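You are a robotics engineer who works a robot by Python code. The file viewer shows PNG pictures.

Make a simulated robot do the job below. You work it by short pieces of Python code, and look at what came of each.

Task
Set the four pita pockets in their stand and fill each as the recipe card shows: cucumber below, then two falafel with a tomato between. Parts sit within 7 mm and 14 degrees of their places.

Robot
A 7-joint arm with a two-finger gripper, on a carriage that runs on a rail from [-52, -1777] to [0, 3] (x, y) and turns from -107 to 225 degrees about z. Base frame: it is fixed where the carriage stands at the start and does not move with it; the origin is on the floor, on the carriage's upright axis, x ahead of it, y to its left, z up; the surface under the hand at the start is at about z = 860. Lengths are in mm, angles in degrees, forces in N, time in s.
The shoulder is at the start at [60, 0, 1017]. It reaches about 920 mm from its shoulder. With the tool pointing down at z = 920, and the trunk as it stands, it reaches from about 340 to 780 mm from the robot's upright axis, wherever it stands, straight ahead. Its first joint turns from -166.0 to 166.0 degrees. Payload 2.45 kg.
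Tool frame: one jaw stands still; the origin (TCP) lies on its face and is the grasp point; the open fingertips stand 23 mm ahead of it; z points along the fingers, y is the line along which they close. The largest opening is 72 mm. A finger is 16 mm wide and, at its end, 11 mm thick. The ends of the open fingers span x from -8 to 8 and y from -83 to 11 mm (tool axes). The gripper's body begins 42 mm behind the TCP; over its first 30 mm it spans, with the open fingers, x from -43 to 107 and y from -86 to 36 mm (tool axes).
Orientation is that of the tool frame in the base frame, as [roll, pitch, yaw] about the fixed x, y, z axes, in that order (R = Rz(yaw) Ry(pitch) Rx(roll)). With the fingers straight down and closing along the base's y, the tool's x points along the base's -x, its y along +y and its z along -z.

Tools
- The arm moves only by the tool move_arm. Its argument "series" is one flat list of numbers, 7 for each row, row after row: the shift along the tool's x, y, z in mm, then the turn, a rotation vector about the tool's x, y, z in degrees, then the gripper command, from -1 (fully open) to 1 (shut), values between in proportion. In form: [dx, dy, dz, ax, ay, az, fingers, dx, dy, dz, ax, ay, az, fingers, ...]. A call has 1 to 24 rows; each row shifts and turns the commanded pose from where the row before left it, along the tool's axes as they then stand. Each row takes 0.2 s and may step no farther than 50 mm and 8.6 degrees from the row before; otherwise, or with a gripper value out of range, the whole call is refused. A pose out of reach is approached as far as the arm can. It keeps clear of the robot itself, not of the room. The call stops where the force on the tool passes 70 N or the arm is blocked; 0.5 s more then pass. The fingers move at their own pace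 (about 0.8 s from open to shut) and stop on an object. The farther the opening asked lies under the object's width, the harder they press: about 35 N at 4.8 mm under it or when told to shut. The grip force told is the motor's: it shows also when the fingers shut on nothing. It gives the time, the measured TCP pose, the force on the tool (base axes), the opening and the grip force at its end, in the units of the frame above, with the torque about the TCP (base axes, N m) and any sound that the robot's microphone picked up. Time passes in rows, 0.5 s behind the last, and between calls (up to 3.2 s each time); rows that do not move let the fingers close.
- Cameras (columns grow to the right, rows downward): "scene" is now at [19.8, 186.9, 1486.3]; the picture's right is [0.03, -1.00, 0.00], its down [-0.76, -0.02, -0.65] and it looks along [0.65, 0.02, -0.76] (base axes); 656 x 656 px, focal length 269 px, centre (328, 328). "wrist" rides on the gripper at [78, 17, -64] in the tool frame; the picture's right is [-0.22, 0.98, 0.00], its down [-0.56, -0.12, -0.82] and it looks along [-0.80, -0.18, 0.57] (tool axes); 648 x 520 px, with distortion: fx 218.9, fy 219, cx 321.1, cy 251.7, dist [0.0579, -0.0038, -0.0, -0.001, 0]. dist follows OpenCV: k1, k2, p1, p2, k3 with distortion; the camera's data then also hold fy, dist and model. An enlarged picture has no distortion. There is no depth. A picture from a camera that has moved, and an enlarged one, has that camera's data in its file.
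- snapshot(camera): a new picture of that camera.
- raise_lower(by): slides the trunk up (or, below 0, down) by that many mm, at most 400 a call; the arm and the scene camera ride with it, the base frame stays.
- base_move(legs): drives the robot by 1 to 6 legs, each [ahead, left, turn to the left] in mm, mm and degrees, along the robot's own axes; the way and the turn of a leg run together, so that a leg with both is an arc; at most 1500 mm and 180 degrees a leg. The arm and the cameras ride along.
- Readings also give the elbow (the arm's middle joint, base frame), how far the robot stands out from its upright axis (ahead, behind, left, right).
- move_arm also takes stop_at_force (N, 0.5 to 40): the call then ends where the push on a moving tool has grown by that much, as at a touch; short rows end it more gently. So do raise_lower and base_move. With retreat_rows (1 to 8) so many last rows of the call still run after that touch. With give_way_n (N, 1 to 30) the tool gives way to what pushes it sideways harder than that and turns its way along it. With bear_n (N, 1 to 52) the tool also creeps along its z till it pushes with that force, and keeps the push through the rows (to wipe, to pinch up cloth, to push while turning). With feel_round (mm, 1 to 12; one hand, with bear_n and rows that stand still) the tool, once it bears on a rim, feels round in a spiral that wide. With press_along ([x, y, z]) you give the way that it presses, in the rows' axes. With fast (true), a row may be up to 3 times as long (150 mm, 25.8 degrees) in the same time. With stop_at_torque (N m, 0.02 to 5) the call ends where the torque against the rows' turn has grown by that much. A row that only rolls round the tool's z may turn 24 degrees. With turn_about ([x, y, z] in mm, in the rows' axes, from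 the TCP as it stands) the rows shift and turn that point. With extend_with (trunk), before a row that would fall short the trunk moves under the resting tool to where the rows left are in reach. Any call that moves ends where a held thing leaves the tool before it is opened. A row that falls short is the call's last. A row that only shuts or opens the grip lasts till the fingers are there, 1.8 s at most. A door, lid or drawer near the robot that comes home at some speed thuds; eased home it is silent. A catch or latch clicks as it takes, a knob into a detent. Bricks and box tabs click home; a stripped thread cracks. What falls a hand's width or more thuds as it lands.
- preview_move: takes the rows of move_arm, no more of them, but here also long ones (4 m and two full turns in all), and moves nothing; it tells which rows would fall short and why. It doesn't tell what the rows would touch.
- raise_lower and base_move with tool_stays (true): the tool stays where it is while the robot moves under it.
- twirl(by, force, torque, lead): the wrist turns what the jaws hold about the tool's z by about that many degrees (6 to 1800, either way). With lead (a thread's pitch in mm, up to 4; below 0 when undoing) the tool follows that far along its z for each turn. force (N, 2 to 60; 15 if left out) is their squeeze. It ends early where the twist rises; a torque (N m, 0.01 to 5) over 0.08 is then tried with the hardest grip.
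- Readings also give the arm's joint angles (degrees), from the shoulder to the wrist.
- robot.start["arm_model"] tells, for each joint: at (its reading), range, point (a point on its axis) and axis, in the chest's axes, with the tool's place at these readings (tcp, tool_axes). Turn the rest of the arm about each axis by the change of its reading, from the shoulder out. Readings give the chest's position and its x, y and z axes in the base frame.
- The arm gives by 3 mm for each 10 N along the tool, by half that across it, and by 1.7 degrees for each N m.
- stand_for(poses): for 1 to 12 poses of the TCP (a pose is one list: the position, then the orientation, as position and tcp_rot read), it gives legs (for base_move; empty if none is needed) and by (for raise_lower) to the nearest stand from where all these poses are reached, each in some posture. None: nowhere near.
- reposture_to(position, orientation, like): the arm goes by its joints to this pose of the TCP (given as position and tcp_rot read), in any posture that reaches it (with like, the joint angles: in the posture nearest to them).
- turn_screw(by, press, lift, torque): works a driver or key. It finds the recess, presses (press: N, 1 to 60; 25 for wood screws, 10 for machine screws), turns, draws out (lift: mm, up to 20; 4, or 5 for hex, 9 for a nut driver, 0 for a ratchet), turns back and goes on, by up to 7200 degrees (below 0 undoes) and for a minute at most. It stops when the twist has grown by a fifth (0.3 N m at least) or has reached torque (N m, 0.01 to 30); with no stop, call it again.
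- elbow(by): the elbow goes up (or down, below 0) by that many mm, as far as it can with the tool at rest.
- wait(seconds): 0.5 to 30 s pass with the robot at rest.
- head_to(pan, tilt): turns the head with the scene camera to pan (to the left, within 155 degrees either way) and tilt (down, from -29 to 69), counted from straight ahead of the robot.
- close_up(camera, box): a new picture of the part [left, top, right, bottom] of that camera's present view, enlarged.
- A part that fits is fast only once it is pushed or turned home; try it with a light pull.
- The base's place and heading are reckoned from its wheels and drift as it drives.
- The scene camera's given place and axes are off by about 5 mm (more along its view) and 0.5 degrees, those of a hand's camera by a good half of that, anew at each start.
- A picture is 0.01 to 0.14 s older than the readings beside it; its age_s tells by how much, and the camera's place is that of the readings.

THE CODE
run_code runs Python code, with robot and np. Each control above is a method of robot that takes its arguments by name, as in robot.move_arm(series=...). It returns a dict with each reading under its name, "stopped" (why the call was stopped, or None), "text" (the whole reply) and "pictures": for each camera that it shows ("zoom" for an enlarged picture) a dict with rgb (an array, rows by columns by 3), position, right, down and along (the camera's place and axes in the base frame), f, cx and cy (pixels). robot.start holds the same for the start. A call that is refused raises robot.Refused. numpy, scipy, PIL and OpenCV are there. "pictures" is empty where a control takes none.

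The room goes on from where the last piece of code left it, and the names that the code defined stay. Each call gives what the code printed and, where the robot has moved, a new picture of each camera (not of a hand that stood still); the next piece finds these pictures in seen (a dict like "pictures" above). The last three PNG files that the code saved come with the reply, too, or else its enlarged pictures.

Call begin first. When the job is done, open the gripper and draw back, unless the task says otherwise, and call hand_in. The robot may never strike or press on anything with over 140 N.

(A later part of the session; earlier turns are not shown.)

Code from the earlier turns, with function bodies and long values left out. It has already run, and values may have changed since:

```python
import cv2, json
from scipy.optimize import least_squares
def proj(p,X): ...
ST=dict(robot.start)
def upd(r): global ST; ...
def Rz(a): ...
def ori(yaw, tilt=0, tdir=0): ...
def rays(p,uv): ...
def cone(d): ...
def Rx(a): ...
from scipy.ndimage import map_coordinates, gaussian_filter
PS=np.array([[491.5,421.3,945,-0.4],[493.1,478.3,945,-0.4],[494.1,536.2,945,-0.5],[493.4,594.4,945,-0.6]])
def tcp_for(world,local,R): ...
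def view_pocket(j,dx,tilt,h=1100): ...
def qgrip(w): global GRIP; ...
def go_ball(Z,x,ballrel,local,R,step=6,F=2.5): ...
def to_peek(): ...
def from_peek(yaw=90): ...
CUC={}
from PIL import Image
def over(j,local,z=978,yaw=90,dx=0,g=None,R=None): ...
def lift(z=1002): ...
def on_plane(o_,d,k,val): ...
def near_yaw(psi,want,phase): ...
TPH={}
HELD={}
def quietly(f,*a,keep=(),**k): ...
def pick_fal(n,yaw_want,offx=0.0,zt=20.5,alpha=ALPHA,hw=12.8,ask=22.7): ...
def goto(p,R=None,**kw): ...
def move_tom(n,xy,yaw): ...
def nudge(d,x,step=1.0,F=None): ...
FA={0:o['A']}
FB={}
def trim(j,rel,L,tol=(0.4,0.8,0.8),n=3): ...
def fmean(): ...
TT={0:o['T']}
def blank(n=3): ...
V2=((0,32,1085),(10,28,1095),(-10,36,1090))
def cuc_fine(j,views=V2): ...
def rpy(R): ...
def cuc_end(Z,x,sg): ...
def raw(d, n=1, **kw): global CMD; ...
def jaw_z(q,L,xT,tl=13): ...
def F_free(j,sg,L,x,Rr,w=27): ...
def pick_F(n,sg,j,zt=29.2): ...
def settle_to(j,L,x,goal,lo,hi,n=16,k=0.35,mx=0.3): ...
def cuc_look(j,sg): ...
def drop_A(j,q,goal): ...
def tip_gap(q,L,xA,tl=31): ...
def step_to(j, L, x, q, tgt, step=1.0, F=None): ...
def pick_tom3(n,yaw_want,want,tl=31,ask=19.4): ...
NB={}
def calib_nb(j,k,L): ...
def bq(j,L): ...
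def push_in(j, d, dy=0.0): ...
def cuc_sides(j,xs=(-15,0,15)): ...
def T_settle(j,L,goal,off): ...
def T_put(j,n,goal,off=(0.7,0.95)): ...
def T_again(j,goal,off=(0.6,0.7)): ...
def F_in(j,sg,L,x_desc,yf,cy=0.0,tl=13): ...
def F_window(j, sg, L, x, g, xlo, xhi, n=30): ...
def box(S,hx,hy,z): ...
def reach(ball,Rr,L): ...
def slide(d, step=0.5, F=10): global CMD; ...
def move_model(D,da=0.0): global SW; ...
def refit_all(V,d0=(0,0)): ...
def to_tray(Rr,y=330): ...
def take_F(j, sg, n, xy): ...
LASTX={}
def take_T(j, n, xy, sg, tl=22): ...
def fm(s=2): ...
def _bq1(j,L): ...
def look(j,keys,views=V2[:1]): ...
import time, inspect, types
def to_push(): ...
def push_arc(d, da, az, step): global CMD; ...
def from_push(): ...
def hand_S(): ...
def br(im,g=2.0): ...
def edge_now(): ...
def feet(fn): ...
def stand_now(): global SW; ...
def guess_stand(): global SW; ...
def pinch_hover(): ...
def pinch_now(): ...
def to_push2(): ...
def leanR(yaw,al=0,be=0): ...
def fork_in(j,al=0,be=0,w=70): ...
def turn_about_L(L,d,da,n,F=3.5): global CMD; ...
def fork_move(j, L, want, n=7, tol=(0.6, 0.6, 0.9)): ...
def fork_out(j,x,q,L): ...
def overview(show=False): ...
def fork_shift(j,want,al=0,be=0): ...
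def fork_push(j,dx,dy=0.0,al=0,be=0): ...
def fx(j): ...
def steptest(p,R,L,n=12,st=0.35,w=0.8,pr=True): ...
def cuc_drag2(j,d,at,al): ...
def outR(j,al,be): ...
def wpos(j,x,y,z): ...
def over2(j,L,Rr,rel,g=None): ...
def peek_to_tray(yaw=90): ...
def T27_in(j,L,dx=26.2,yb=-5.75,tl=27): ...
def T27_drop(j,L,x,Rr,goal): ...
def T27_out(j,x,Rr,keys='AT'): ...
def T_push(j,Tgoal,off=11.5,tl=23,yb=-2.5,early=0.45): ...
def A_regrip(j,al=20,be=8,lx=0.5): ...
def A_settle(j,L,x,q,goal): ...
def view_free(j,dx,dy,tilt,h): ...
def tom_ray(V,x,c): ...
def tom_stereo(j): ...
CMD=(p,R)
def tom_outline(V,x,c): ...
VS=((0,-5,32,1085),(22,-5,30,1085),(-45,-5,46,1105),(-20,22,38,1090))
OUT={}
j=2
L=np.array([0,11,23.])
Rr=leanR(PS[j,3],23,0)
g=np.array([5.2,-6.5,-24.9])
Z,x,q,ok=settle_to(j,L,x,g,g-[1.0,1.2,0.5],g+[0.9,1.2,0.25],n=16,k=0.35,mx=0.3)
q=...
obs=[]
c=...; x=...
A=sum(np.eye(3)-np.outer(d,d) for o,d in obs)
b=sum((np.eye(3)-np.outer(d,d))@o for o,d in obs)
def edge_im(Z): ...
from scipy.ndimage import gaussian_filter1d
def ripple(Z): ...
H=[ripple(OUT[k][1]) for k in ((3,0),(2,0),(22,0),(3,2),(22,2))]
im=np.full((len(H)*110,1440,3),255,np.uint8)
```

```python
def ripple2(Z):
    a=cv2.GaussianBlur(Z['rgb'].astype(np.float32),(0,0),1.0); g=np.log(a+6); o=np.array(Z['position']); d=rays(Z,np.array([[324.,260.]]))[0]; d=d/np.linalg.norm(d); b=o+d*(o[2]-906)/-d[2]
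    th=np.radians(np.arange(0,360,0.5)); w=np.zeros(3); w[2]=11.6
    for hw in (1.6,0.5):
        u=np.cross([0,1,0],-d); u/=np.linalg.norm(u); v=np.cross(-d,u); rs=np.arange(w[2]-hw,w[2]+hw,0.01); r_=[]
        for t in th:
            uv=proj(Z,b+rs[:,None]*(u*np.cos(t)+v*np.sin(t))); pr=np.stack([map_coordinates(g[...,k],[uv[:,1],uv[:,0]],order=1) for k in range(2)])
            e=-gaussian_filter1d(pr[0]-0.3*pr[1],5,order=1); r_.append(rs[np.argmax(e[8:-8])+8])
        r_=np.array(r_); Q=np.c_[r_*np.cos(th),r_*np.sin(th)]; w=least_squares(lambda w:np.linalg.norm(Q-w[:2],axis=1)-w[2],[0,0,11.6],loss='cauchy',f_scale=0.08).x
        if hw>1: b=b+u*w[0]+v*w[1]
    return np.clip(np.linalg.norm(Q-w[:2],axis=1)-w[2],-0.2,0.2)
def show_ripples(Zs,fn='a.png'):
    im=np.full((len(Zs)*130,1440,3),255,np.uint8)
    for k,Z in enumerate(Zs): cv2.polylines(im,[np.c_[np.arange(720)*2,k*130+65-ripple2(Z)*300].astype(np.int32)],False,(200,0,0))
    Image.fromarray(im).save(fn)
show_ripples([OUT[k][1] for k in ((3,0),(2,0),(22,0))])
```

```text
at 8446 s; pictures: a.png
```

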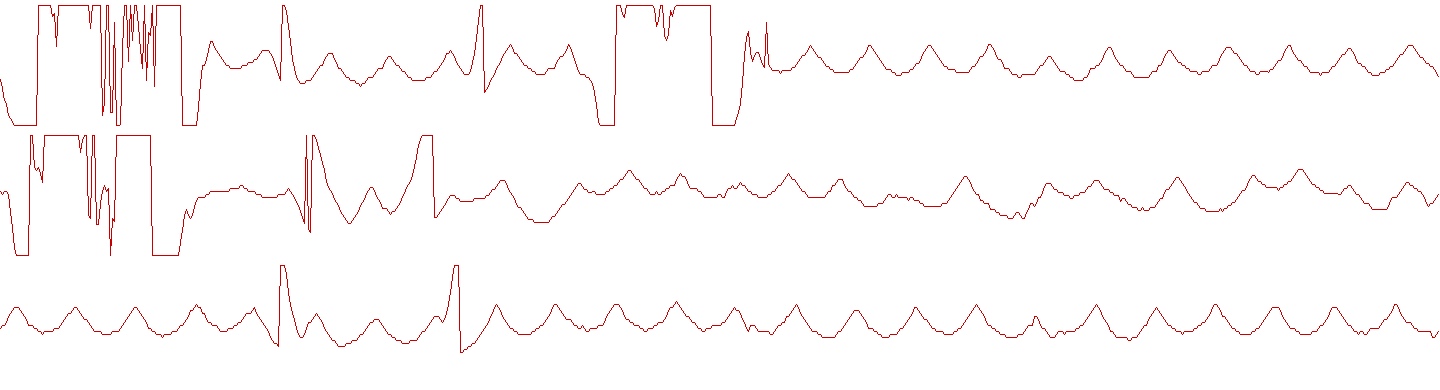

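```python
CUC[2][0]=0.55; Z,x=quietly(view_pocket,2,*V2[0]); PS[2,:2]=x[:2]; PS[2,3]=x[3]; LASTX.clear(); quietly(from_peek,90)
_T27_out=T27_out
def T27_out(j,x,Rr,keys='AT',Tg=None):
    NB.clear(); ax=Rz(x[3]).T@Rr[:,2]
    nudge(-ax*6+[0.0,0,0.2],x,step=0.7); nudge(-ax*20+[4,0,6],x,step=4); quietly(lift); quietly(to_peek)
    o=look(j,keys,V2[:2]); V,xx=quietly(view_free,j,TT[j][0],-5,32,1085); r_,Z=tom_outline(V,xx,np.r_[TT[j][:2],-38.3]); show_ripples([Z],'b.png')
    Z,xx=quietly(view_pocket,j,*V2[0]); PS[j,:2]=xx[:2]; PS[j,3]=xx[3]; print('cucumber %.2f'%cuc_end(Z,xx,-1)); return o
mx=T_push(2,0.5,off=12.2,yb=-1.8); print(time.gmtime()[3:6])
```

```text
at [-22.74  -1.44 -23.4 ]
at [-19.82  -2.13 -30.81]
at [-19.4   -2.03 -36.07] yaw 2.1 
at [-18.93  -0.84 -37.7 ] yaw 2.1 
   [-18.94  -0.84 -37.7 ] yaw 2.1
   [-18.42  -1.66 -37.71] yaw 2.3
   [-17.92  -1.34 -36.9 ] yaw 2.3
   [-17.87  -1.35 -36.95] yaw 2.3
   [-16.99  -1.01 -36.84] yaw 2.2
   [-16.18  -0.72 -37.84] yaw 2.1
   [-15.55  -1.48 -37.96] yaw 2.2
   [-15.53  -1.48 -38.  ] yaw 2.3
   [-14.69  -1.17 -37.85] yaw 2.2
   [-14.53  -1.62 -37.38] yaw 2.2
   [-14.54  -1.61 -37.37] yaw 2.2
   [-13.6   -1.22 -37.36] yaw 2.2
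   [-13.6   -1.21 -37.35] yaw 2.2
   [-13.61  -1.21 -37.35] yaw 2.2
   [-13.1   -2.08 -37.6 ] yaw 2.4
   [-13.09  -2.07 -37.62] yaw 2.4
   [-12.21  -1.64 -37.35] yaw 2.2
   [-12.21  -1.64 -37.34] yaw 2.2
   [-13.17  -2.11 -37.41] yaw 2.2
   [-13.18  -2.13 -37.4 ] yaw 2.1
   [-12.3   -1.74 -38.43] yaw 2.3
   [-12.31  -1.74 -38.46] yaw 2.3
   [-12.32  -1.75 -38.44] yaw 2.3
   [-11.34  -1.32 -36.96] yaw 2.2
pocket 2 A x 22.91 y 2.58 yaw -0 q 0.78 (sd 0.01)  T x 0.66 y -5.10 yaw 0 q 0.21 (sd 0.06)
cucumber 0.78
pad at -11.34  T-pad 12.00  A-T 22.25
(12, 40, 51)
at 8504 s; pictures: scene, wrist, pita.png, top.png, b.png
```

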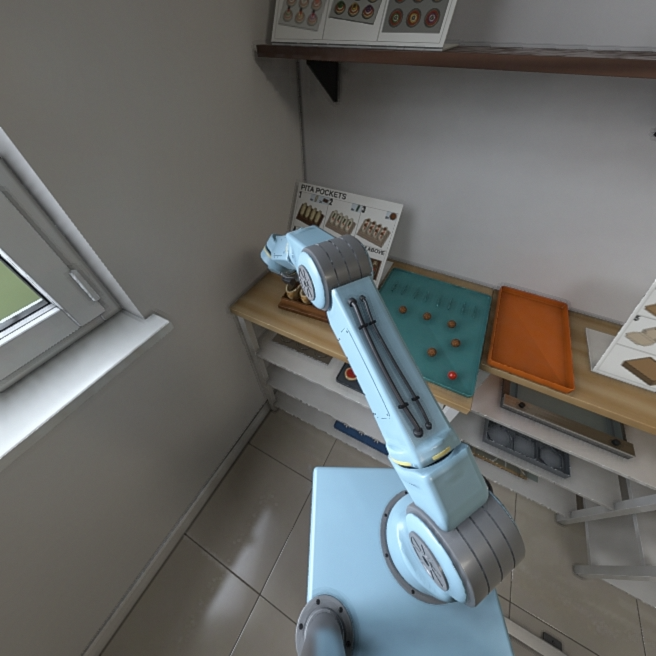

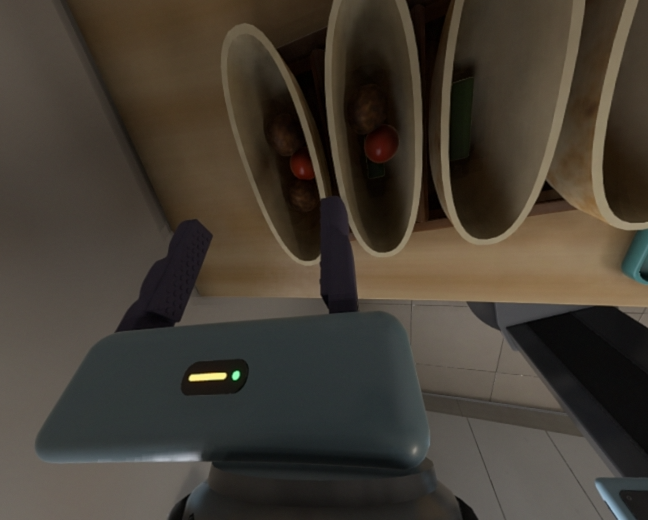

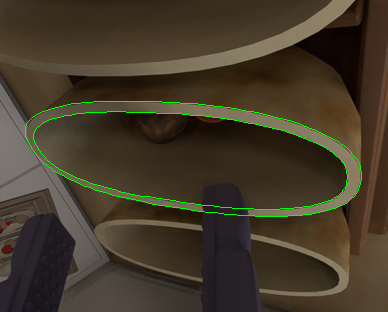

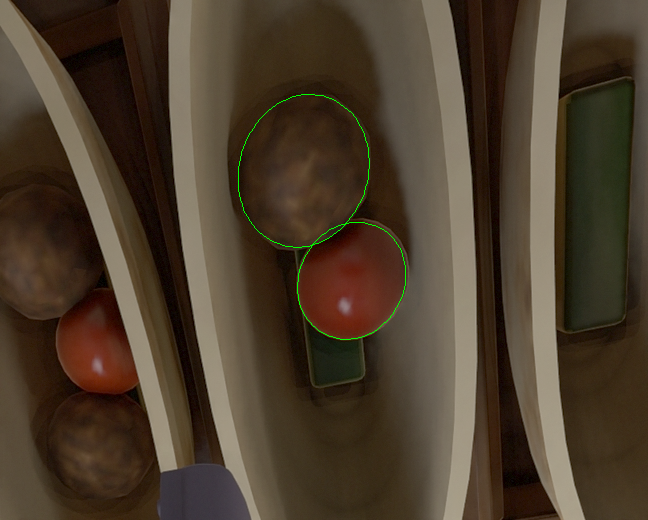

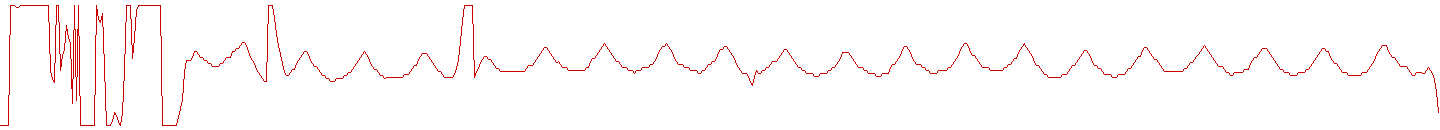

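```python
CUC[2][0]=0.72
def B_go(j,n,yf=2.6):
    sg=-1; xc=22.1-TT[j][0]+0.12; xe=23.1-CUC[j][0]+0.12; lo,hi=xc-0.3,min(xc+0.35,xe-0.5); print('window',lo,hi,'edge',xe); assert hi-lo>0.35
    L=pick_F(n,sg,j); Z,x,q,Rr,g=F_in(j,sg,L,-(xc+0.75),yf,cy=HELD['cy'])
    Z,x,q,ok=F_window(j,sg,L,x,g,lo,hi,n=30); print(ok,q,'jaw z %.2f'%jaw_z(q,L,TT[j][0]),'yaw',x[3],PS[j,3],QUAL); return L,x,q,Rr,g,ok,(lo,hi)
peek_to_tray(90); j=2; sg=-1; L,x,q,Rr,g,ok,win=B_go(2,'f5'); print(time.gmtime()[3:6])
```

```text
window 21.258645940839465 21.908645940839467 edge 22.500000000000004
HELD f5 w 23.7 gf 17.4 L [ -2.98 -12.1   28.35] z est [28.3 28.4] q 0.08 corr 0.53 lean x,y [-0.3 -0.7] corner off 1.4
after a jog [ -2.46 -11.89  27.89] q 0.01 23.7 16.8
descend at [-22.31   2.03] to z -33.68
at [-22.81   1.22 -21.73]
at [-22.11   2.02 -27.53]
at [-23.53   2.61 -31.28] yaw 2.2 
at [-21.25   1.66 -34.26] yaw 0.7 
[-0.1  0.3  0.3] [-30.5, 61.9, -13.4, 58.7, -13.5, 60.3, -58.4] 17.1
   [-21.29   1.68 -34.26] yaw 0.7
   [-21.26   1.7  -33.27] yaw 0.5
True [-21.26   1.7  -33.27] jaw z -23.94 yaw 0.5082204405297117 2.2528212691817293 (227, 0.13509548589298082)
(12, 43, 7)
at 8541 s; pictures: scene, wrist, h.png, pita.png
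```

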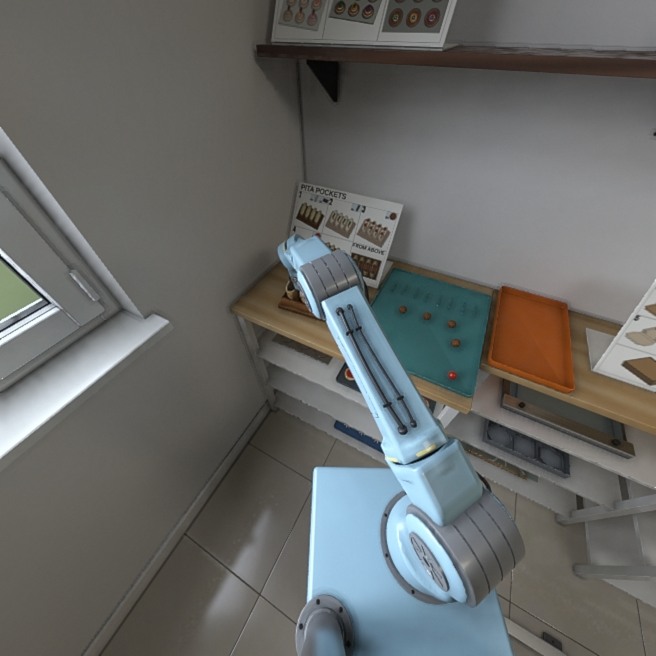

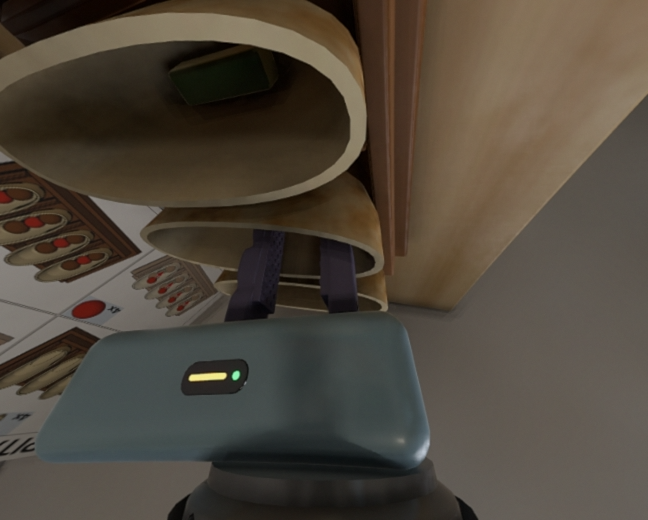

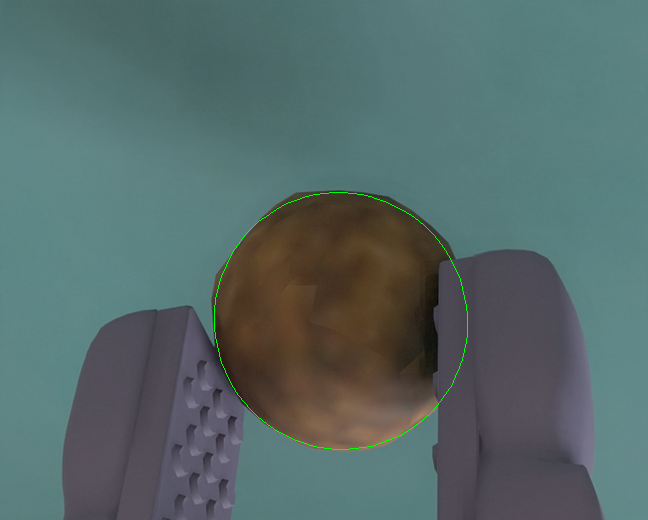

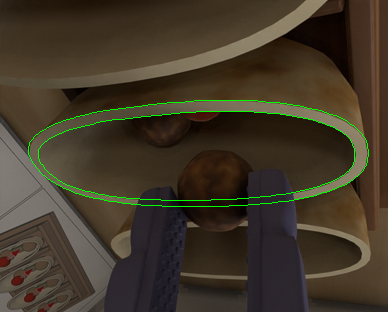

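```python
PS[2,3]=x[3]
for it in range(14):
    if -21.95<=q[0]<=-21.35 and -34.15<=q[2]<=-33.5 and q[1]<2.15: break
    e=np.array([-21.7,1.5,-33.85])-q; raw(Rz(x[3])@np.clip(e*0.25,-0.14,0.14)); upd(robot.wait(seconds=0.8)); Z,x,q=bq(j,L); print(q,'yaw %.1f'%x[3],'jaw %.2f'%jaw_z(q,L,TT[j][0]+0.3))
blank(3)
```

```text
[-21.25   1.73 -33.31] yaw 0.5 jaw -23.92
[-21.24   1.73 -33.32] yaw 0.5 jaw -23.93
[-21.24   1.74 -33.32] yaw 0.5 jaw -23.93
[-21.23   1.71 -33.3 ] yaw 0.5 jaw -23.91
[-21.67   1.34 -34.26] yaw 0.7 jaw -24.77
[-21.66   1.34 -34.22] yaw 0.8 jaw -24.74
[-21.67   1.35 -34.22] yaw 0.8 jaw -24.73
[-21.68   1.34 -34.22] yaw 0.7 jaw -24.73
[-21.67   1.35 -34.2 ] yaw 0.8 jaw -24.71
[-21.66   1.31 -33.21] yaw 0.7 jaw -23.72
[-21.67   1.31 -33.22] yaw 0.7 jaw -23.73
[-21.64   1.3  -33.23] yaw 0.7 jaw -23.74
[-21.69   1.31 -33.22] yaw 0.7 jaw -23.73
[-21.66   1.3  -33.22] yaw 0.7 jaw -23.73
at 8557 s; pictures: scene, wrist, z0.png, z1.png, z2.png
```

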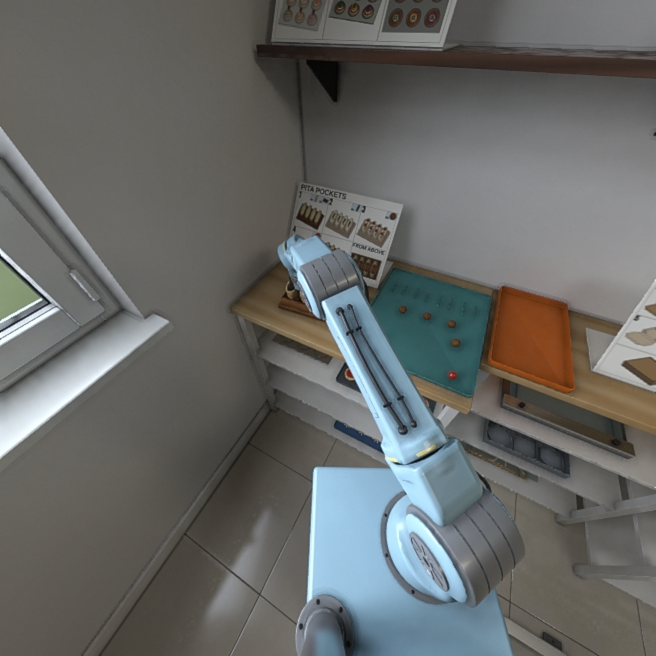

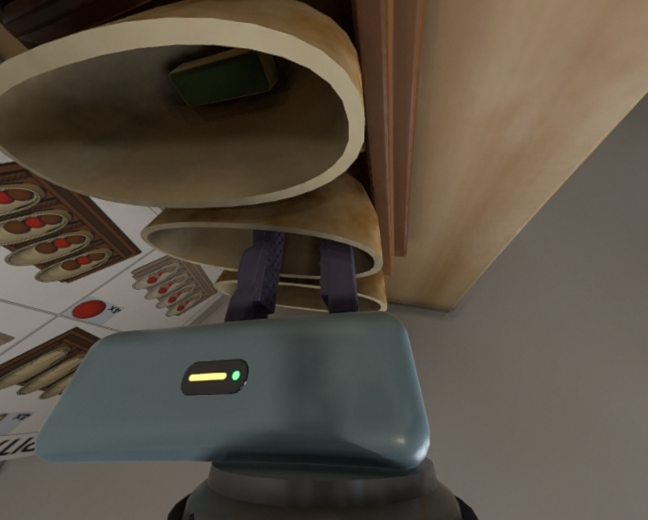

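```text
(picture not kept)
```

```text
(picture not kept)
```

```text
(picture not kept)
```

```python
for it in range(8):
    raw([0,0,-0.15]); upd(robot.wait(seconds=0.8)); Z,x,q=bq(j,L); print(q)
    if q[2]<-33.7: break
assert -21.95<=q[0]<=-21.2 and q[2]>-34.4
q=F_free(j,sg,L,x,Rr); FB[j]=np.array([q[0]+0.12,q[1]+0.5,0,0]); o=look(j,'ABT',V2[:2])
def tom_check(j):
    V,xx=quietly(view_free,j,TT[j][0],-5,32,1085); r_,Z=tom_outline(V,xx,np.r_[TT[j][:2],-38.3]); return Z
show_ripples([tom_check(2)],'b.png'); off=overview(); print(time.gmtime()[3:6])
```

```text
[-21.65   1.3  -33.24]
[-21.72   1.18 -34.2 ]
released at [-21.71   1.21 -34.17]
pocket 2 A x 23.00 y 2.64 yaw 0 q 0.78 (sd 0.00)  B x -21.88 y 1.31 yaw 0 q 0.61 (sd 0.01)  T x 1.05 y -5.36 yaw 0 q 0.17 (sd 0.08)
stand seen at [573.9 512.1] 6
[[-0.43 -0.6   2.2 ]
 [ 0.2   0.74 -0.46]
 [-1.13  0.56 -2.82]
 [-1.08  0.62  2.1 ]]
(12, 47, 25)
at 8574 s; pictures: scene, wrist, top.png, b.png
```

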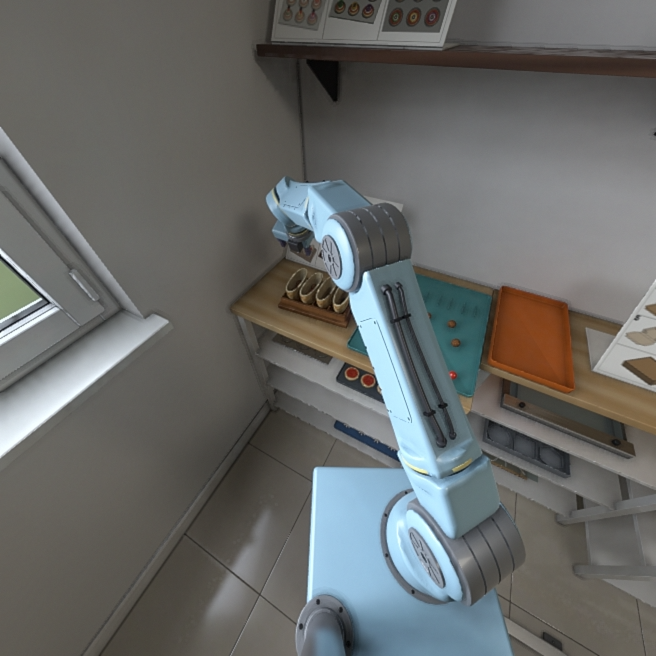

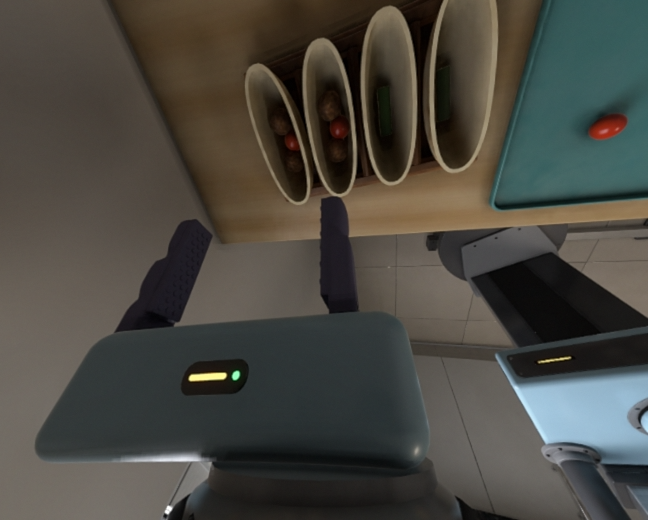

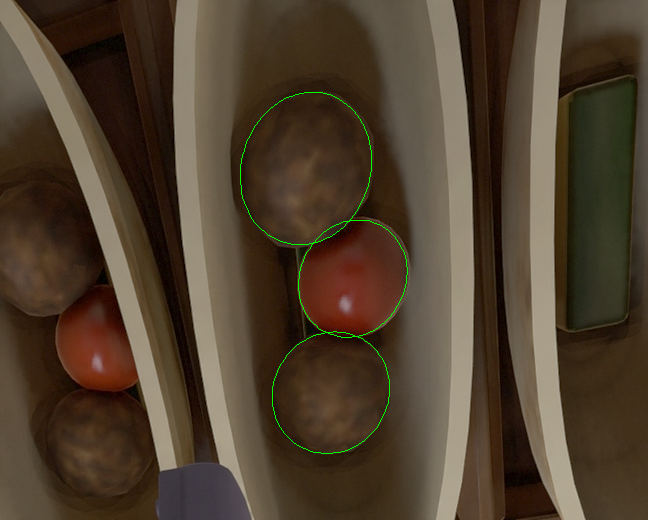

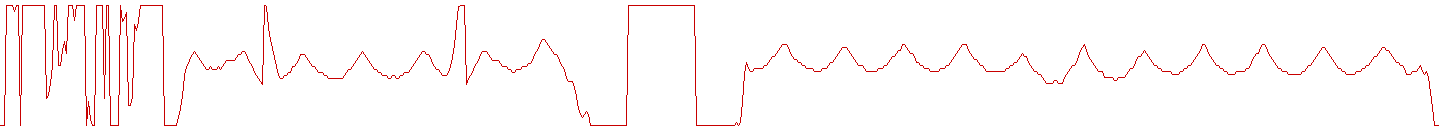

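```python
def A_put(j,n,rel=21.9,y=2.3,al=11):
    Z,x=quietly(view_pocket,j,*V2[0]); PS[j,:2]=x[:2]; PS[j,3]=x[3]; c=quietly(cuc_fine,j,V2[:2]); print('cucumber',c,CUC[j][0]); LASTX.clear()
    peek_to_tray(0); L=quietly(pick_fal,n,-80,offx=1.5,zt=23.0,alpha=al,hw=12.8,ask=23.0,keep=('HELD',)); assert abs(HELD['lean']).max()<4 and abs(HELD['cy'])<5 and abs(L-[1.5,-12.8,23]).max()<1.6
    Rr=ori(-90+PS[j,3]-HELD['cy'])@Rx(-al); goal=np.array([CUC[j][0]+rel,y]); g=np.r_[goal+[-0.4,0.8],-35.0]; p,Rc_=CMD
    quietly(goto,[p[0],p[1],1012],Rc_,step=20,gain=0.15,quiet=True); quietly(goto,[540,340,1012],Rr,step=25,astep=5,gain=0.15,quiet=True)
    Z,x=quietly(over,j,L,R=Rr,dx=g[0]-5,z=985); assert ST['grasp_force']>5
    r=quietly(go_ball,Z,x,[g[0]-3.5,1.5,-14],L,Rr,step=6); assert not r['stopped']
    Z,x,q=quietly(trim,j,[g[0]-2.2,1.8,-25],L,tol=(0.7,0.7,1.5),n=2); print('at',q)
    Z,x,q=step_to(j,L,x,q,[g[0]-1.2,2.2,-31.5],step=0.9); Z,x,q=step_to(j,L,x,q,[g[0]-0.6,g[1]-0.5,-34.2],step=0.6)
    Z,x,q,ok=settle_to(j,L,x,g,g-[0.35,0.55,0.55],g+[0.3,0.35,0.6],n=36); print(ok,q,fmean(),ST['grasp_force'])
    if ok: drop_A(j,q,tuple(goal))
    return ok,L,x,q,goal
j=1; ok,L,x,q,goal=A_put(1,'f2'); print(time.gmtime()[3:6])
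```

```text
cucumber [-22.62  23.1 ] 0.23750000000040128
HELD f2 w 25.3 gf 19.8 L [  1.91 -13.02  22.03] z est [21.9 22.1] q 0.03 corr 0.68 lean x,y [-0.7 -0.2] corner off 1.6
at [ 19.51   2.34 -23.94]
at [ 20.37   1.76 -30.92] yaw 2.9 
at [ 21.35   2.09 -34.67] yaw 3.0 
   [ 21.34   2.08 -34.67] yaw 3.0
   [ 21.36   2.1  -34.64] yaw 3.0
   [ 21.36   2.09 -34.64] yaw 3.0
   [ 22.31   2.66 -34.59] yaw 2.8
   [ 21.86   3.19 -35.67] yaw 3.6
   [ 20.9    2.75 -35.74] yaw 3.5
   [ 21.76   3.2  -34.71] yaw 3.5
True [ 21.76   3.2  -34.71] [0.  0.2 0.1] 19.6
pocket 1 A x 22.12 y 2.36 yaw -1 q 0.76 (sd 0.02)
cucumber [-0.17 -0.07] A rel 22.24 top-bq [ 0.35 -0.83]
(12, 50, 53)
at 8635 s; pictures: scene, wrist, h.png, pita.png, top.png
```

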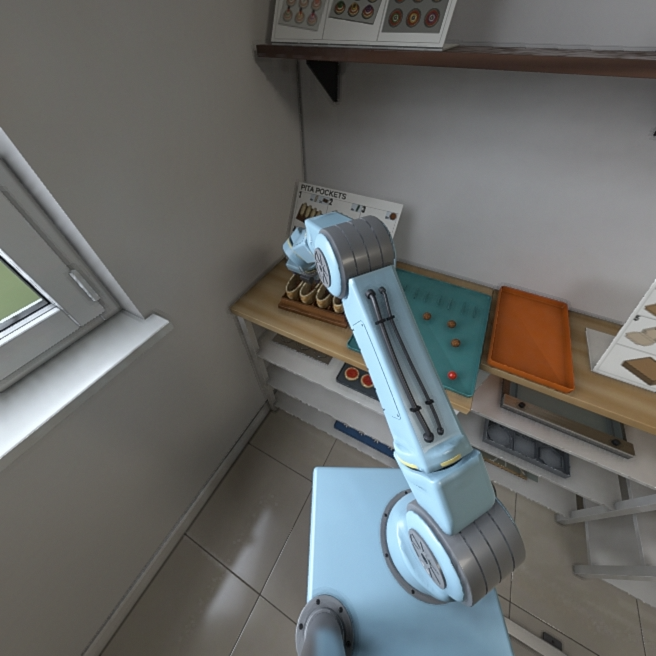

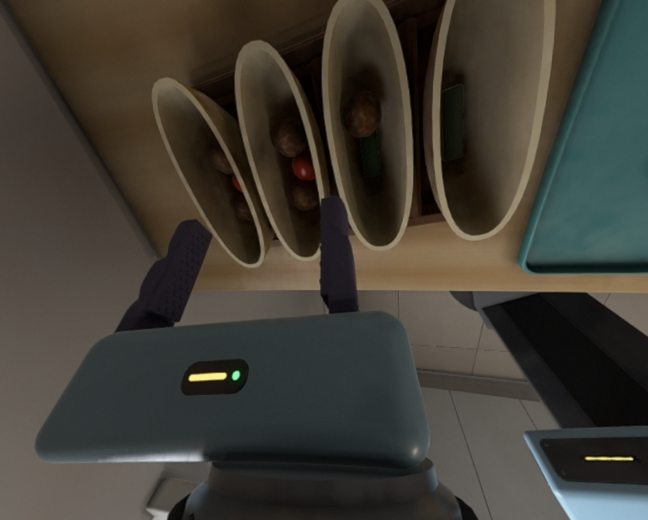

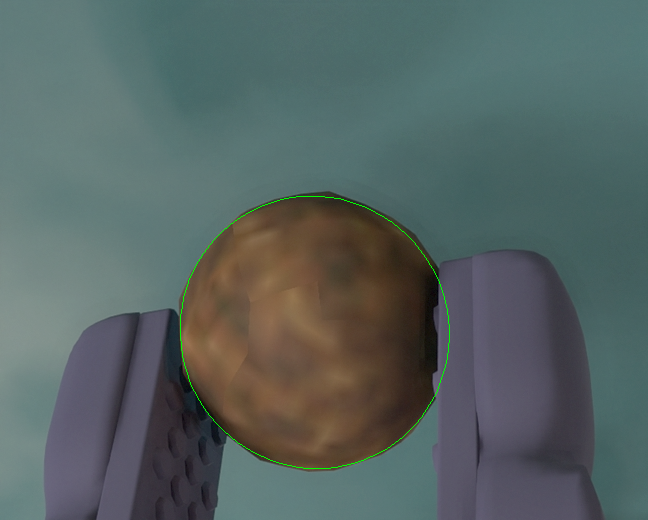

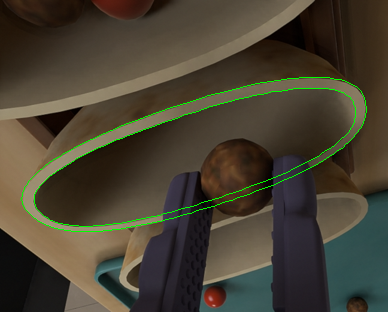

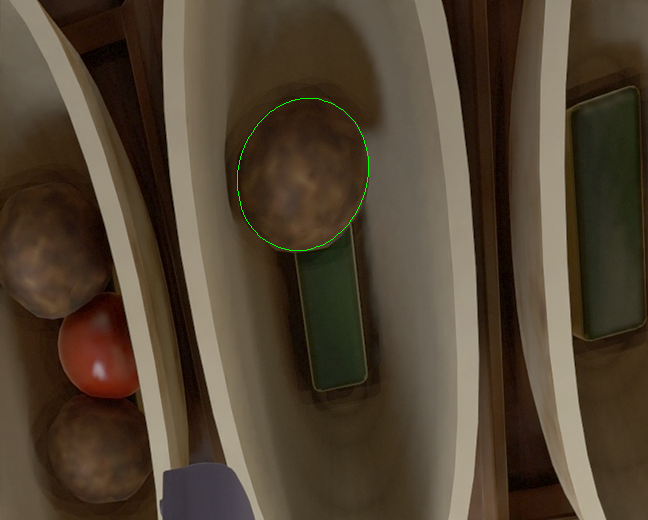

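```python
CUC[1][0]=0.05
def T27_in(j,L,dx=28.3,yb=-5.75,tl=27,z=-36.25):
    Rr=ori(90+PS[j,3])@Rx(tl); xA=FA[j][0]-0.1; goal=np.array([xA-dx,yb,z])
    p,Rc_=CMD; print('goal',goal,'tip gap %.2f'%tip_gap(goal,L,xA,tl)); assert tip_gap(goal,L,xA,tl)>1.2
    if p[1]<380: quietly(goto,[p[0]-10,p[1],1010],Rc_,step=20,gain=0.15,quiet=True); quietly(goto,[520,360,1010],Rr,step=25,astep=5,gain=0.15,quiet=True)
    Z,x=quietly(over,j,L,R=Rr,dx=goal[0]-9,z=985); assert ST['grasp_force']>5
    r=quietly(go_ball,Z,x,[goal[0]-6,yb*0.8,-12],L,Rr,step=6); assert not r['stopped']
    Z,x,q=quietly(trim,j,[goal[0]-3.5,yb,-22],L,tol=(0.7,0.7,1.5),n=2); print('at',q)
    Z,x,q=quietly(trim,j,[goal[0]-2.0,yb,-29],L,tol=(0.6,0.6,1.0),n=2); print('at',q)
    if j>0: quietly(calib_nb,j,j-1,L)
    Z,x,q=step_to(j,L,x,q,[goal[0]-0.9,yb,-33.0],step=0.8)
    Z,x,q=step_to(j,L,x,q,[goal[0]-0.3,yb,goal[2]+1.0],step=0.5); print(ST['joint angles'],ST['grasp_force'],QUAL)
    return Z,x,q,Rr,goal
def T27_drop(j,L,x,Rr,goal):
    Z,x,q,ok=settle_to(j,L,x,goal,goal-[0.9,0.4,0.45],goal+[0.7,0.55,0.45],n=30,k=0.3,mx=0.2); print(ok,q,'gap %.2f'%tip_gap(q,L,FA[j][0]-0.1,27)); assert ok
    qgrip(46); upd(robot.wait(seconds=0.7)); Z,x,q2=bq(j,L); print('released at',q2); return x,q
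peek_to_tray(90); move_tom('t1',(585,275),near_yaw(TPH['t1'],90,0))
LT=pick_tom3('t1',90,[4.8,-11.6,26.35],27,ask=19.6); print(LT,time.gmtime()[3:6]); blank(3)
```

```text
ball [514.93 263.71 874.35] D 23.16 q 0.011
ball [512.5  263.97 874.35] D 22.96 q 0.012
ball [514.85 263.83 874.35] D 23.07 q 0.02
grip ask 19.3 -> 21.6 gf 19.3 F [-0.5, -0.2, 0.7] None
ball [583.98 274.95 874.35] D 23.06 q 0.011
pre [  4.82 -14.35  31.69] q 0.01
pre [  5.03 -12.72  26.73] q 0.02
pre [  5.29 -11.95  26.41] q 0.03
grip ask 19.6 -> 21.4 gf 15.5 F [0.3, 0.5, -0.2] None
HELD t1 w 21.4 gf 15.4 L [  5.18 -11.15  25.97] [  5.05 -11.31  25.99] q 0.02 0.01
[  5.11 -11.23  25.98] (12, 52, 35)
at 8668 s; pictures: scene, wrist, z0.png, z1.png, z2.png
```

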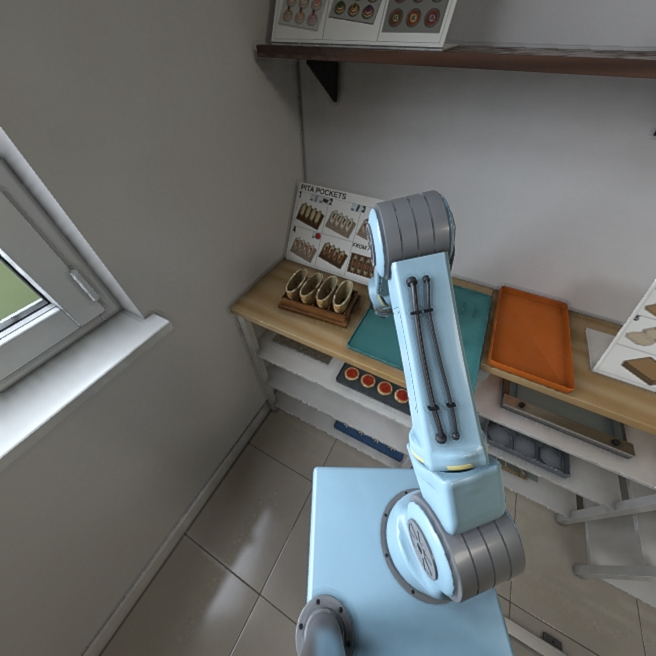

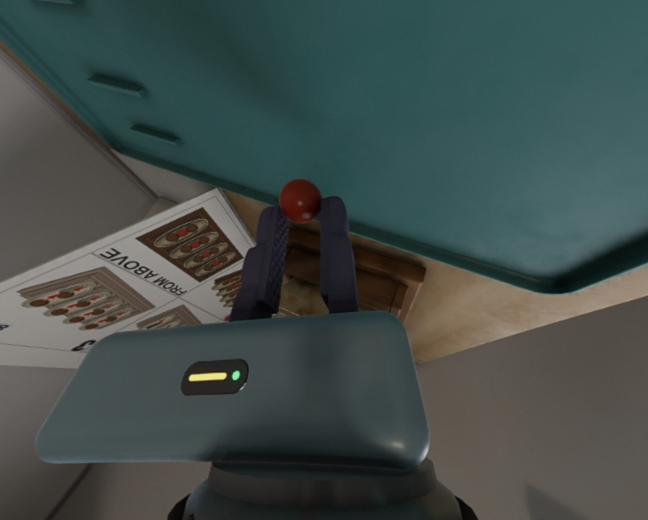

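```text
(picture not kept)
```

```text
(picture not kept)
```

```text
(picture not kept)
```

```python
j=1; L=np.array([5.1,-11.2,26.0]); Z,x,q,Rr,goal=T27_in(j,L,dx=28.6); x,q=T27_drop(j,L,x,Rr,goal); TT[j]=np.array([q[0]-0.3,q[1]+0.6,0,0]); o=T27_out(j,x,Rr); print('top-bq',TT[j][:2]-q[:2],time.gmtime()[3:6])
```

```text
goal [ -6.58  -5.75 -36.25] tip gap 1.42
at [-10.31  -5.58 -20.65]
at [ -8.85  -5.84 -29.16]
     (own fit [ -6.56  -6.11 -33.27] dyaw -1.01)
at [ -6.6   -6.72 -33.36] yaw 3.6 
at [ -7.34  -5.13 -34.18] yaw 3.5 
[-40.1, 57.9, -31.0, 80.2, 5.1, 31.6, -60.8] 14.9 (202, 0.1598957081001537)
   [ -7.3   -5.12 -34.19] yaw 3.5
     (own fit [ -6.19  -4.19 -34.14] dyaw -1.13)
   [ -6.32  -4.64 -34.15] yaw 3.5
     (own fit [ -5.94  -4.55 -34.58] dyaw -1.15)
   [ -6.06  -5.03 -34.54] yaw 3.5
     (own fit [ -6.91  -4.85 -34.62] dyaw -1.09)
   [ -7.02  -5.4  -34.63] yaw 3.5
     (own fit [ -6.89  -4.9  -34.61] dyaw -1.15)
   [ -6.95  -5.39 -34.67] yaw 3.6
     (own fit [ -6.91  -4.88 -34.62] dyaw -1.10)
   [ -7.03  -5.41 -34.65] yaw 3.5
   [ -7.16  -5.48 -35.64] yaw 3.5
     (own fit [ -6.59  -5.69 -35.77] dyaw -1.18)
   [ -6.71  -6.22 -35.74] yaw 3.7
     (own fit [ -6.54  -5.76 -35.67] dyaw -1.10)
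   [ -6.6   -6.29 -35.69] yaw 3.7
     (own fit [ -6.53  -5.73 -35.69] dyaw -1.11)
   [ -6.58  -6.29 -35.71] yaw 3.7
     (own fit [ -6.96  -4.96 -35.7 ] dyaw -1.06)
   [ -7.13  -5.39 -35.75] yaw 3.6
     (own fit [ -6.98  -5.02 -36.67] dyaw -1.10)
   [ -7.18  -5.42 -36.83] yaw 3.5
     (own fit [ -6.04  -4.57 -36.72] dyaw -1.07)
   [ -6.15  -5.01 -36.87] yaw 3.6
     (own fit [ -6.03  -4.58 -36.71] dyaw -1.08)
   [ -6.16  -5.02 -36.86] yaw 3.6
     (own fit [ -6.91  -4.81 -35.78] dyaw -1.10)
   [ -7.08  -5.33 -35.74] yaw 3.5
   [ -6.2   -5.03 -35.85] yaw 3.5
   [ -6.24  -5.01 -35.84] yaw 3.5
     (own fit [ -6.53  -5.65 -35.87] dyaw -0.92)
   [ -6.7   -6.26 -35.96] yaw 3.6
     (own fit [ -6.54  -5.64 -35.88] dyaw -0.95)
   [ -6.68  -6.25 -35.97] yaw 3.6
     (own fit [ -6.54  -5.7  -35.87] dyaw -0.96)
   [ -6.64  -6.27 -35.98] yaw 3.6
     (own fit [ -5.71  -5.47 -35.82] dyaw -1.11)
   [ -5.84  -5.9  -35.92] yaw 3.6
     (own fit [ -6.3   -4.92 -36.46] dyaw -0.85)
   [ -6.5   -5.57 -36.52] yaw 3.7
True [ -6.5   -5.57 -36.52] gap 1.15
     (own fit [ -6.32  -4.89 -36.48] dyaw -0.83)
released at [ -6.54  -5.58 -36.52]
pocket 1 A x 22.25 y 2.58 yaw -1 q 0.77 (sd 0.02)  T x -7.31 y -4.97 yaw 0 q 0.12 (sd 0.02)
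cucumber -5.32
top-bq [-0.82  0.6 ] (12, 59, 14)
at 8723 s; pictures: scene, wrist, pita.png, top.png, b.png
```

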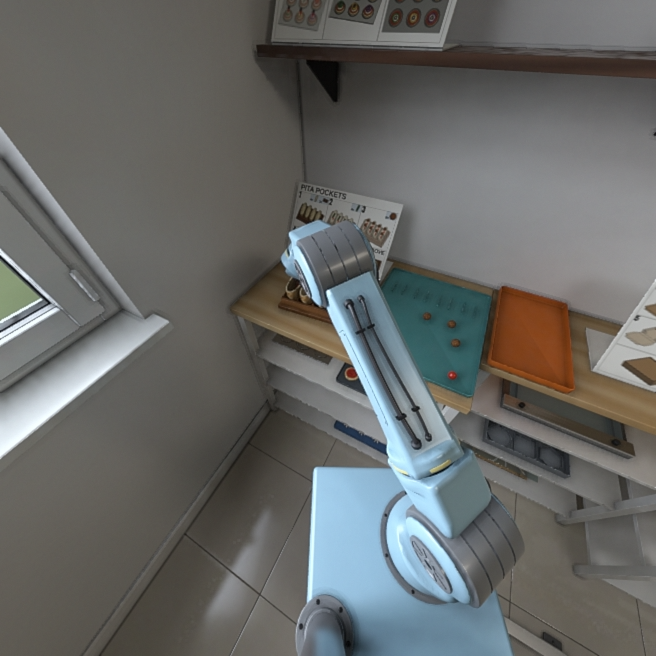

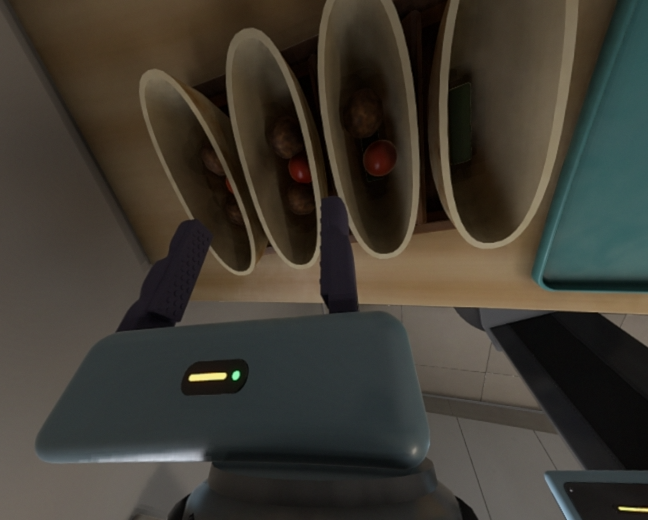

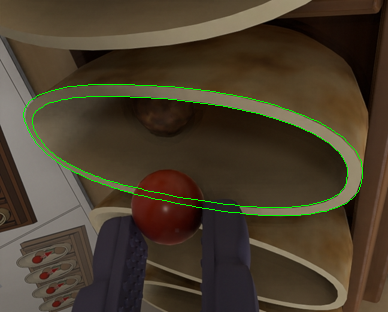

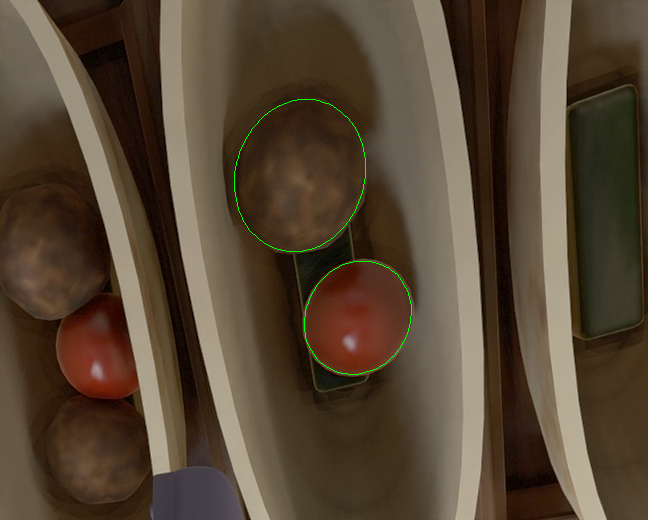

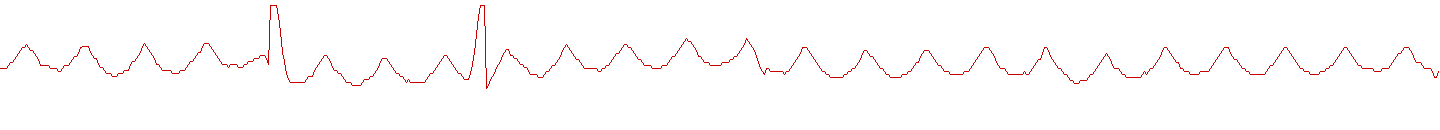

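```python
quietly(from_peek,90); mx=T_push(1,0.1,off=12.1,yb=-1.8); print(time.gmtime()[3:6])
```

```text
at [-23.37  -2.38 -23.71]
at [-21.86  -1.58 -30.08]
at [-20.74  -2.26 -37.1 ] yaw 4.7 
at [-20.75  -2.24 -37.07] yaw 4.8 
   [-20.76  -2.25 -37.07] yaw 4.8
   [-20.13  -0.96 -37.04] yaw 4.6
     (own fit [-19.82  -1.43 -37.14] dyaw -0.87)
   [-19.74  -1.86 -37.08] yaw 4.7
     (own fit [-19.82  -1.41 -37.19] dyaw -0.86)
   [-19.75  -1.85 -37.11] yaw 4.7
   [-18.86  -1.56 -37.11] yaw 4.6
   [-18.87  -1.56 -37.09] yaw 4.6
   [-18.05  -1.29 -36.86] yaw 4.6
   [-16.56  -1.7  -38.08] yaw 4.7
   [-16.54  -1.68 -38.1 ] yaw 4.7
   [-16.54  -1.67 -38.11] yaw 4.7
   [-15.7   -1.43 -37.03] yaw 4.4
   [-15.72  -1.44 -36.98] yaw 4.4
   [-14.66  -0.99 -37.05] yaw 4.6
   [-14.65  -1.   -37.05] yaw 4.6
   [-13.33  -1.59 -38.14] yaw 4.6
   [-13.32  -1.58 -38.13] yaw 4.7
   [-13.31  -1.57 -38.16] yaw 4.7
   [-13.29  -1.58 -38.17] yaw 4.7
   [-13.29  -1.59 -38.13] yaw 4.7
   [-13.3   -1.59 -38.13] yaw 4.7
   [-13.29  -1.56 -38.18] yaw 4.7
   [-12.69  -1.81 -37.94] yaw 4.6
   [-12.69  -1.81 -37.97] yaw 4.6
   [-12.21  -1.51 -37.8 ] yaw 4.6
pocket 1 A x 22.62 y 2.58 yaw -1 q 0.75 (sd 0.03)  T x 0.25 y -5.08 yaw 0 q 0.15 (sd 0.07)
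cucumber -0.07
pad at -12.21  T-pad 12.46  A-T 22.36
(13, 7, 38)
at 8777 s; pictures: scene, wrist, pita.png, top.png, b.png
```

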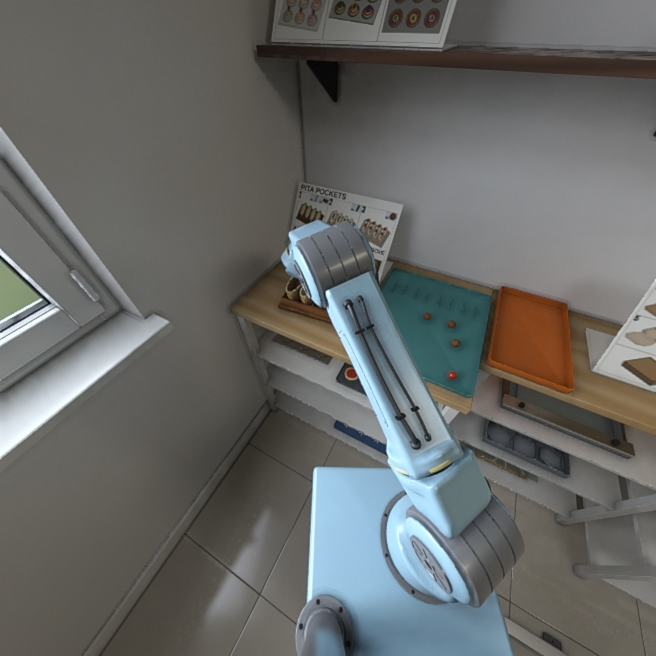

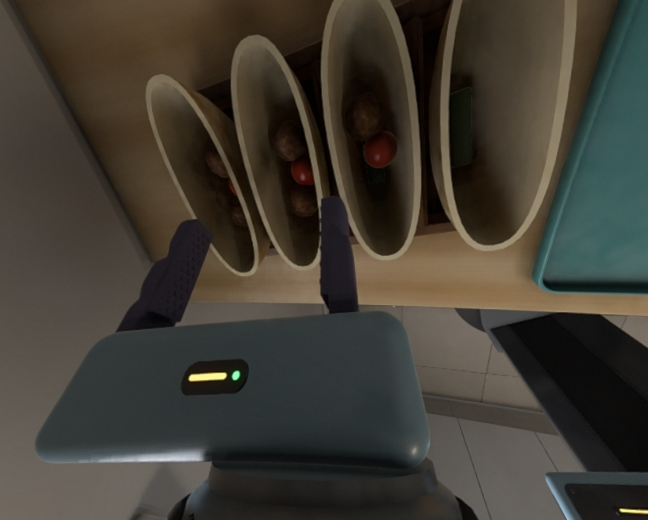

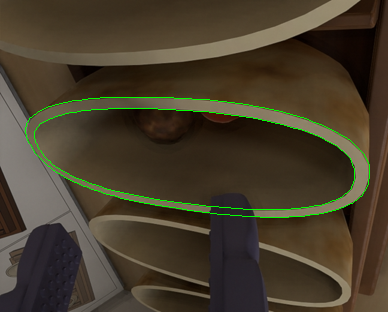

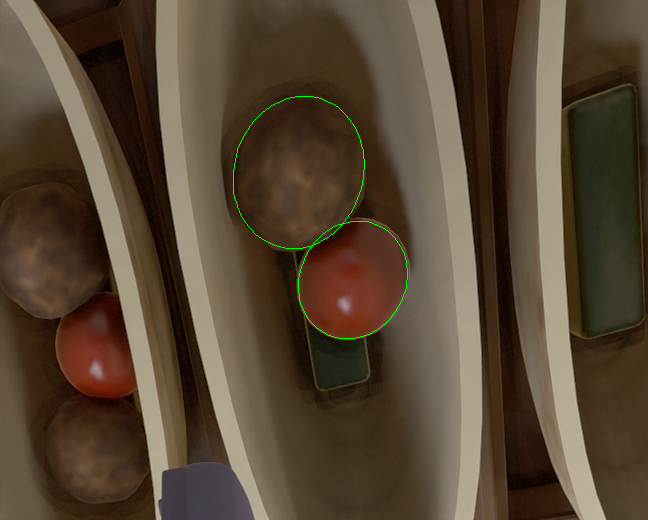

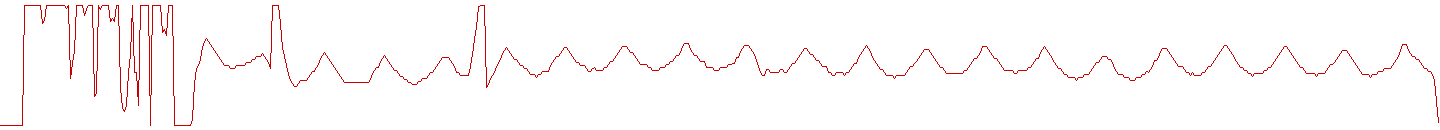

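```python
def B_in2(j,L,xg,yg,cy,tl=13):
    Rr=ori(90+PS[j,3]-cy)@Rx(tl); p,Rc_=CMD; zr=max(-24.25-jaw_z(np.r_[xg,yg,0],L,TT[j][0],tl),-34.7); print('to',xg,yg,'z %.2f'%zr)
    if p[1]<380: quietly(goto,[p[0],p[1],1012],Rc_,step=20,gain=0.15,quiet=True); quietly(goto,[500,340,1012],Rr,step=25,astep=5,gain=0.15,quiet=True)
    Z,x=quietly(over,j,L,R=Rr,dx=xg-1.0,z=985); assert ST['grasp_force']>6
    r=quietly(go_ball,Z,x,[xg-1.0,yg-0.5,-12],L,Rr,step=6); assert not r['stopped']
    Z,x,q=quietly(trim,j,[xg-0.6,yg-0.3,-22],L,tol=(0.8,0.8,1.5),n=2); print('at',q)
    for it in range(40):
        t=np.array([xg-0.25,yg-0.15]); dz=-1.3 if q[2]>-28.5 else (-0.7 if q[2]>zr+1.6 else -0.4); k=0.35 if q[2]>-27 else 0.2
        raw(Rz(x[3])@np.r_[np.clip((t-q[:2])*k,-0.4,0.4),dz],n=2); upd(robot.wait(seconds=0.6)); Z,x,q=bq(j,L); print('  ',q,'yaw %.1f'%x[3])
        if q[2]<zr+0.7: break
    return Z,x,q,Rr,np.r_[xg,yg,zr]
peek_to_tray(90); j=1; sg=-1; L=pick_F('f1',sg,j); Z,x,q,Rr,g=B_in2(j,L,-22.4,1.85,HELD['cy']); print('jaw %.2f'%jaw_z(q,L,TT[j][0]),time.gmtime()[3:6])
```

```text
HELD f1 w 22.7 gf 12.7 L [ -1.48 -11.55  28.76] z est [28.8 28.8] q 0.08 corr 0.68 lean x,y [ 0.3 -0.1] corner off 0.3
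after a jog [ -1.21 -11.41  28.54] q 0.01 22.7 12.7
to -22.4 1.85 z -34.29
at [-23.65   1.31 -21.12]
   [-22.97   1.63 -22.55] yaw 4.7
   [-22.96   1.68 -23.7 ] yaw 4.8
   [-22.94   1.69 -24.72] yaw 4.8
   [-22.95   1.67 -25.74] yaw 4.8
   [-22.91   1.76 -26.9 ] yaw 4.8
   [-22.45   1.93 -28.23] yaw 4.8
   [-22.42   1.87 -29.32] yaw 4.8
   [-22.4    1.89 -29.29] yaw 4.8
   [-22.33   2.14 -30.49] yaw 5.0
   [-22.5    2.55 -31.46] yaw 4.1
   [-22.84   2.14 -31.58] yaw 4.1
   [-22.85   1.88 -32.53] yaw 3.8
   [-22.84   1.88 -33.53] yaw 3.8
   [-22.83   1.89 -33.51] yaw 3.8
   [-22.47   0.69 -33.37] yaw 3.7
   [-22.77   1.96 -33.59] yaw 3.9
jaw -23.47 (13, 11, 22)
at 8826 s; pictures: scene, wrist, h.png, pita.png
```

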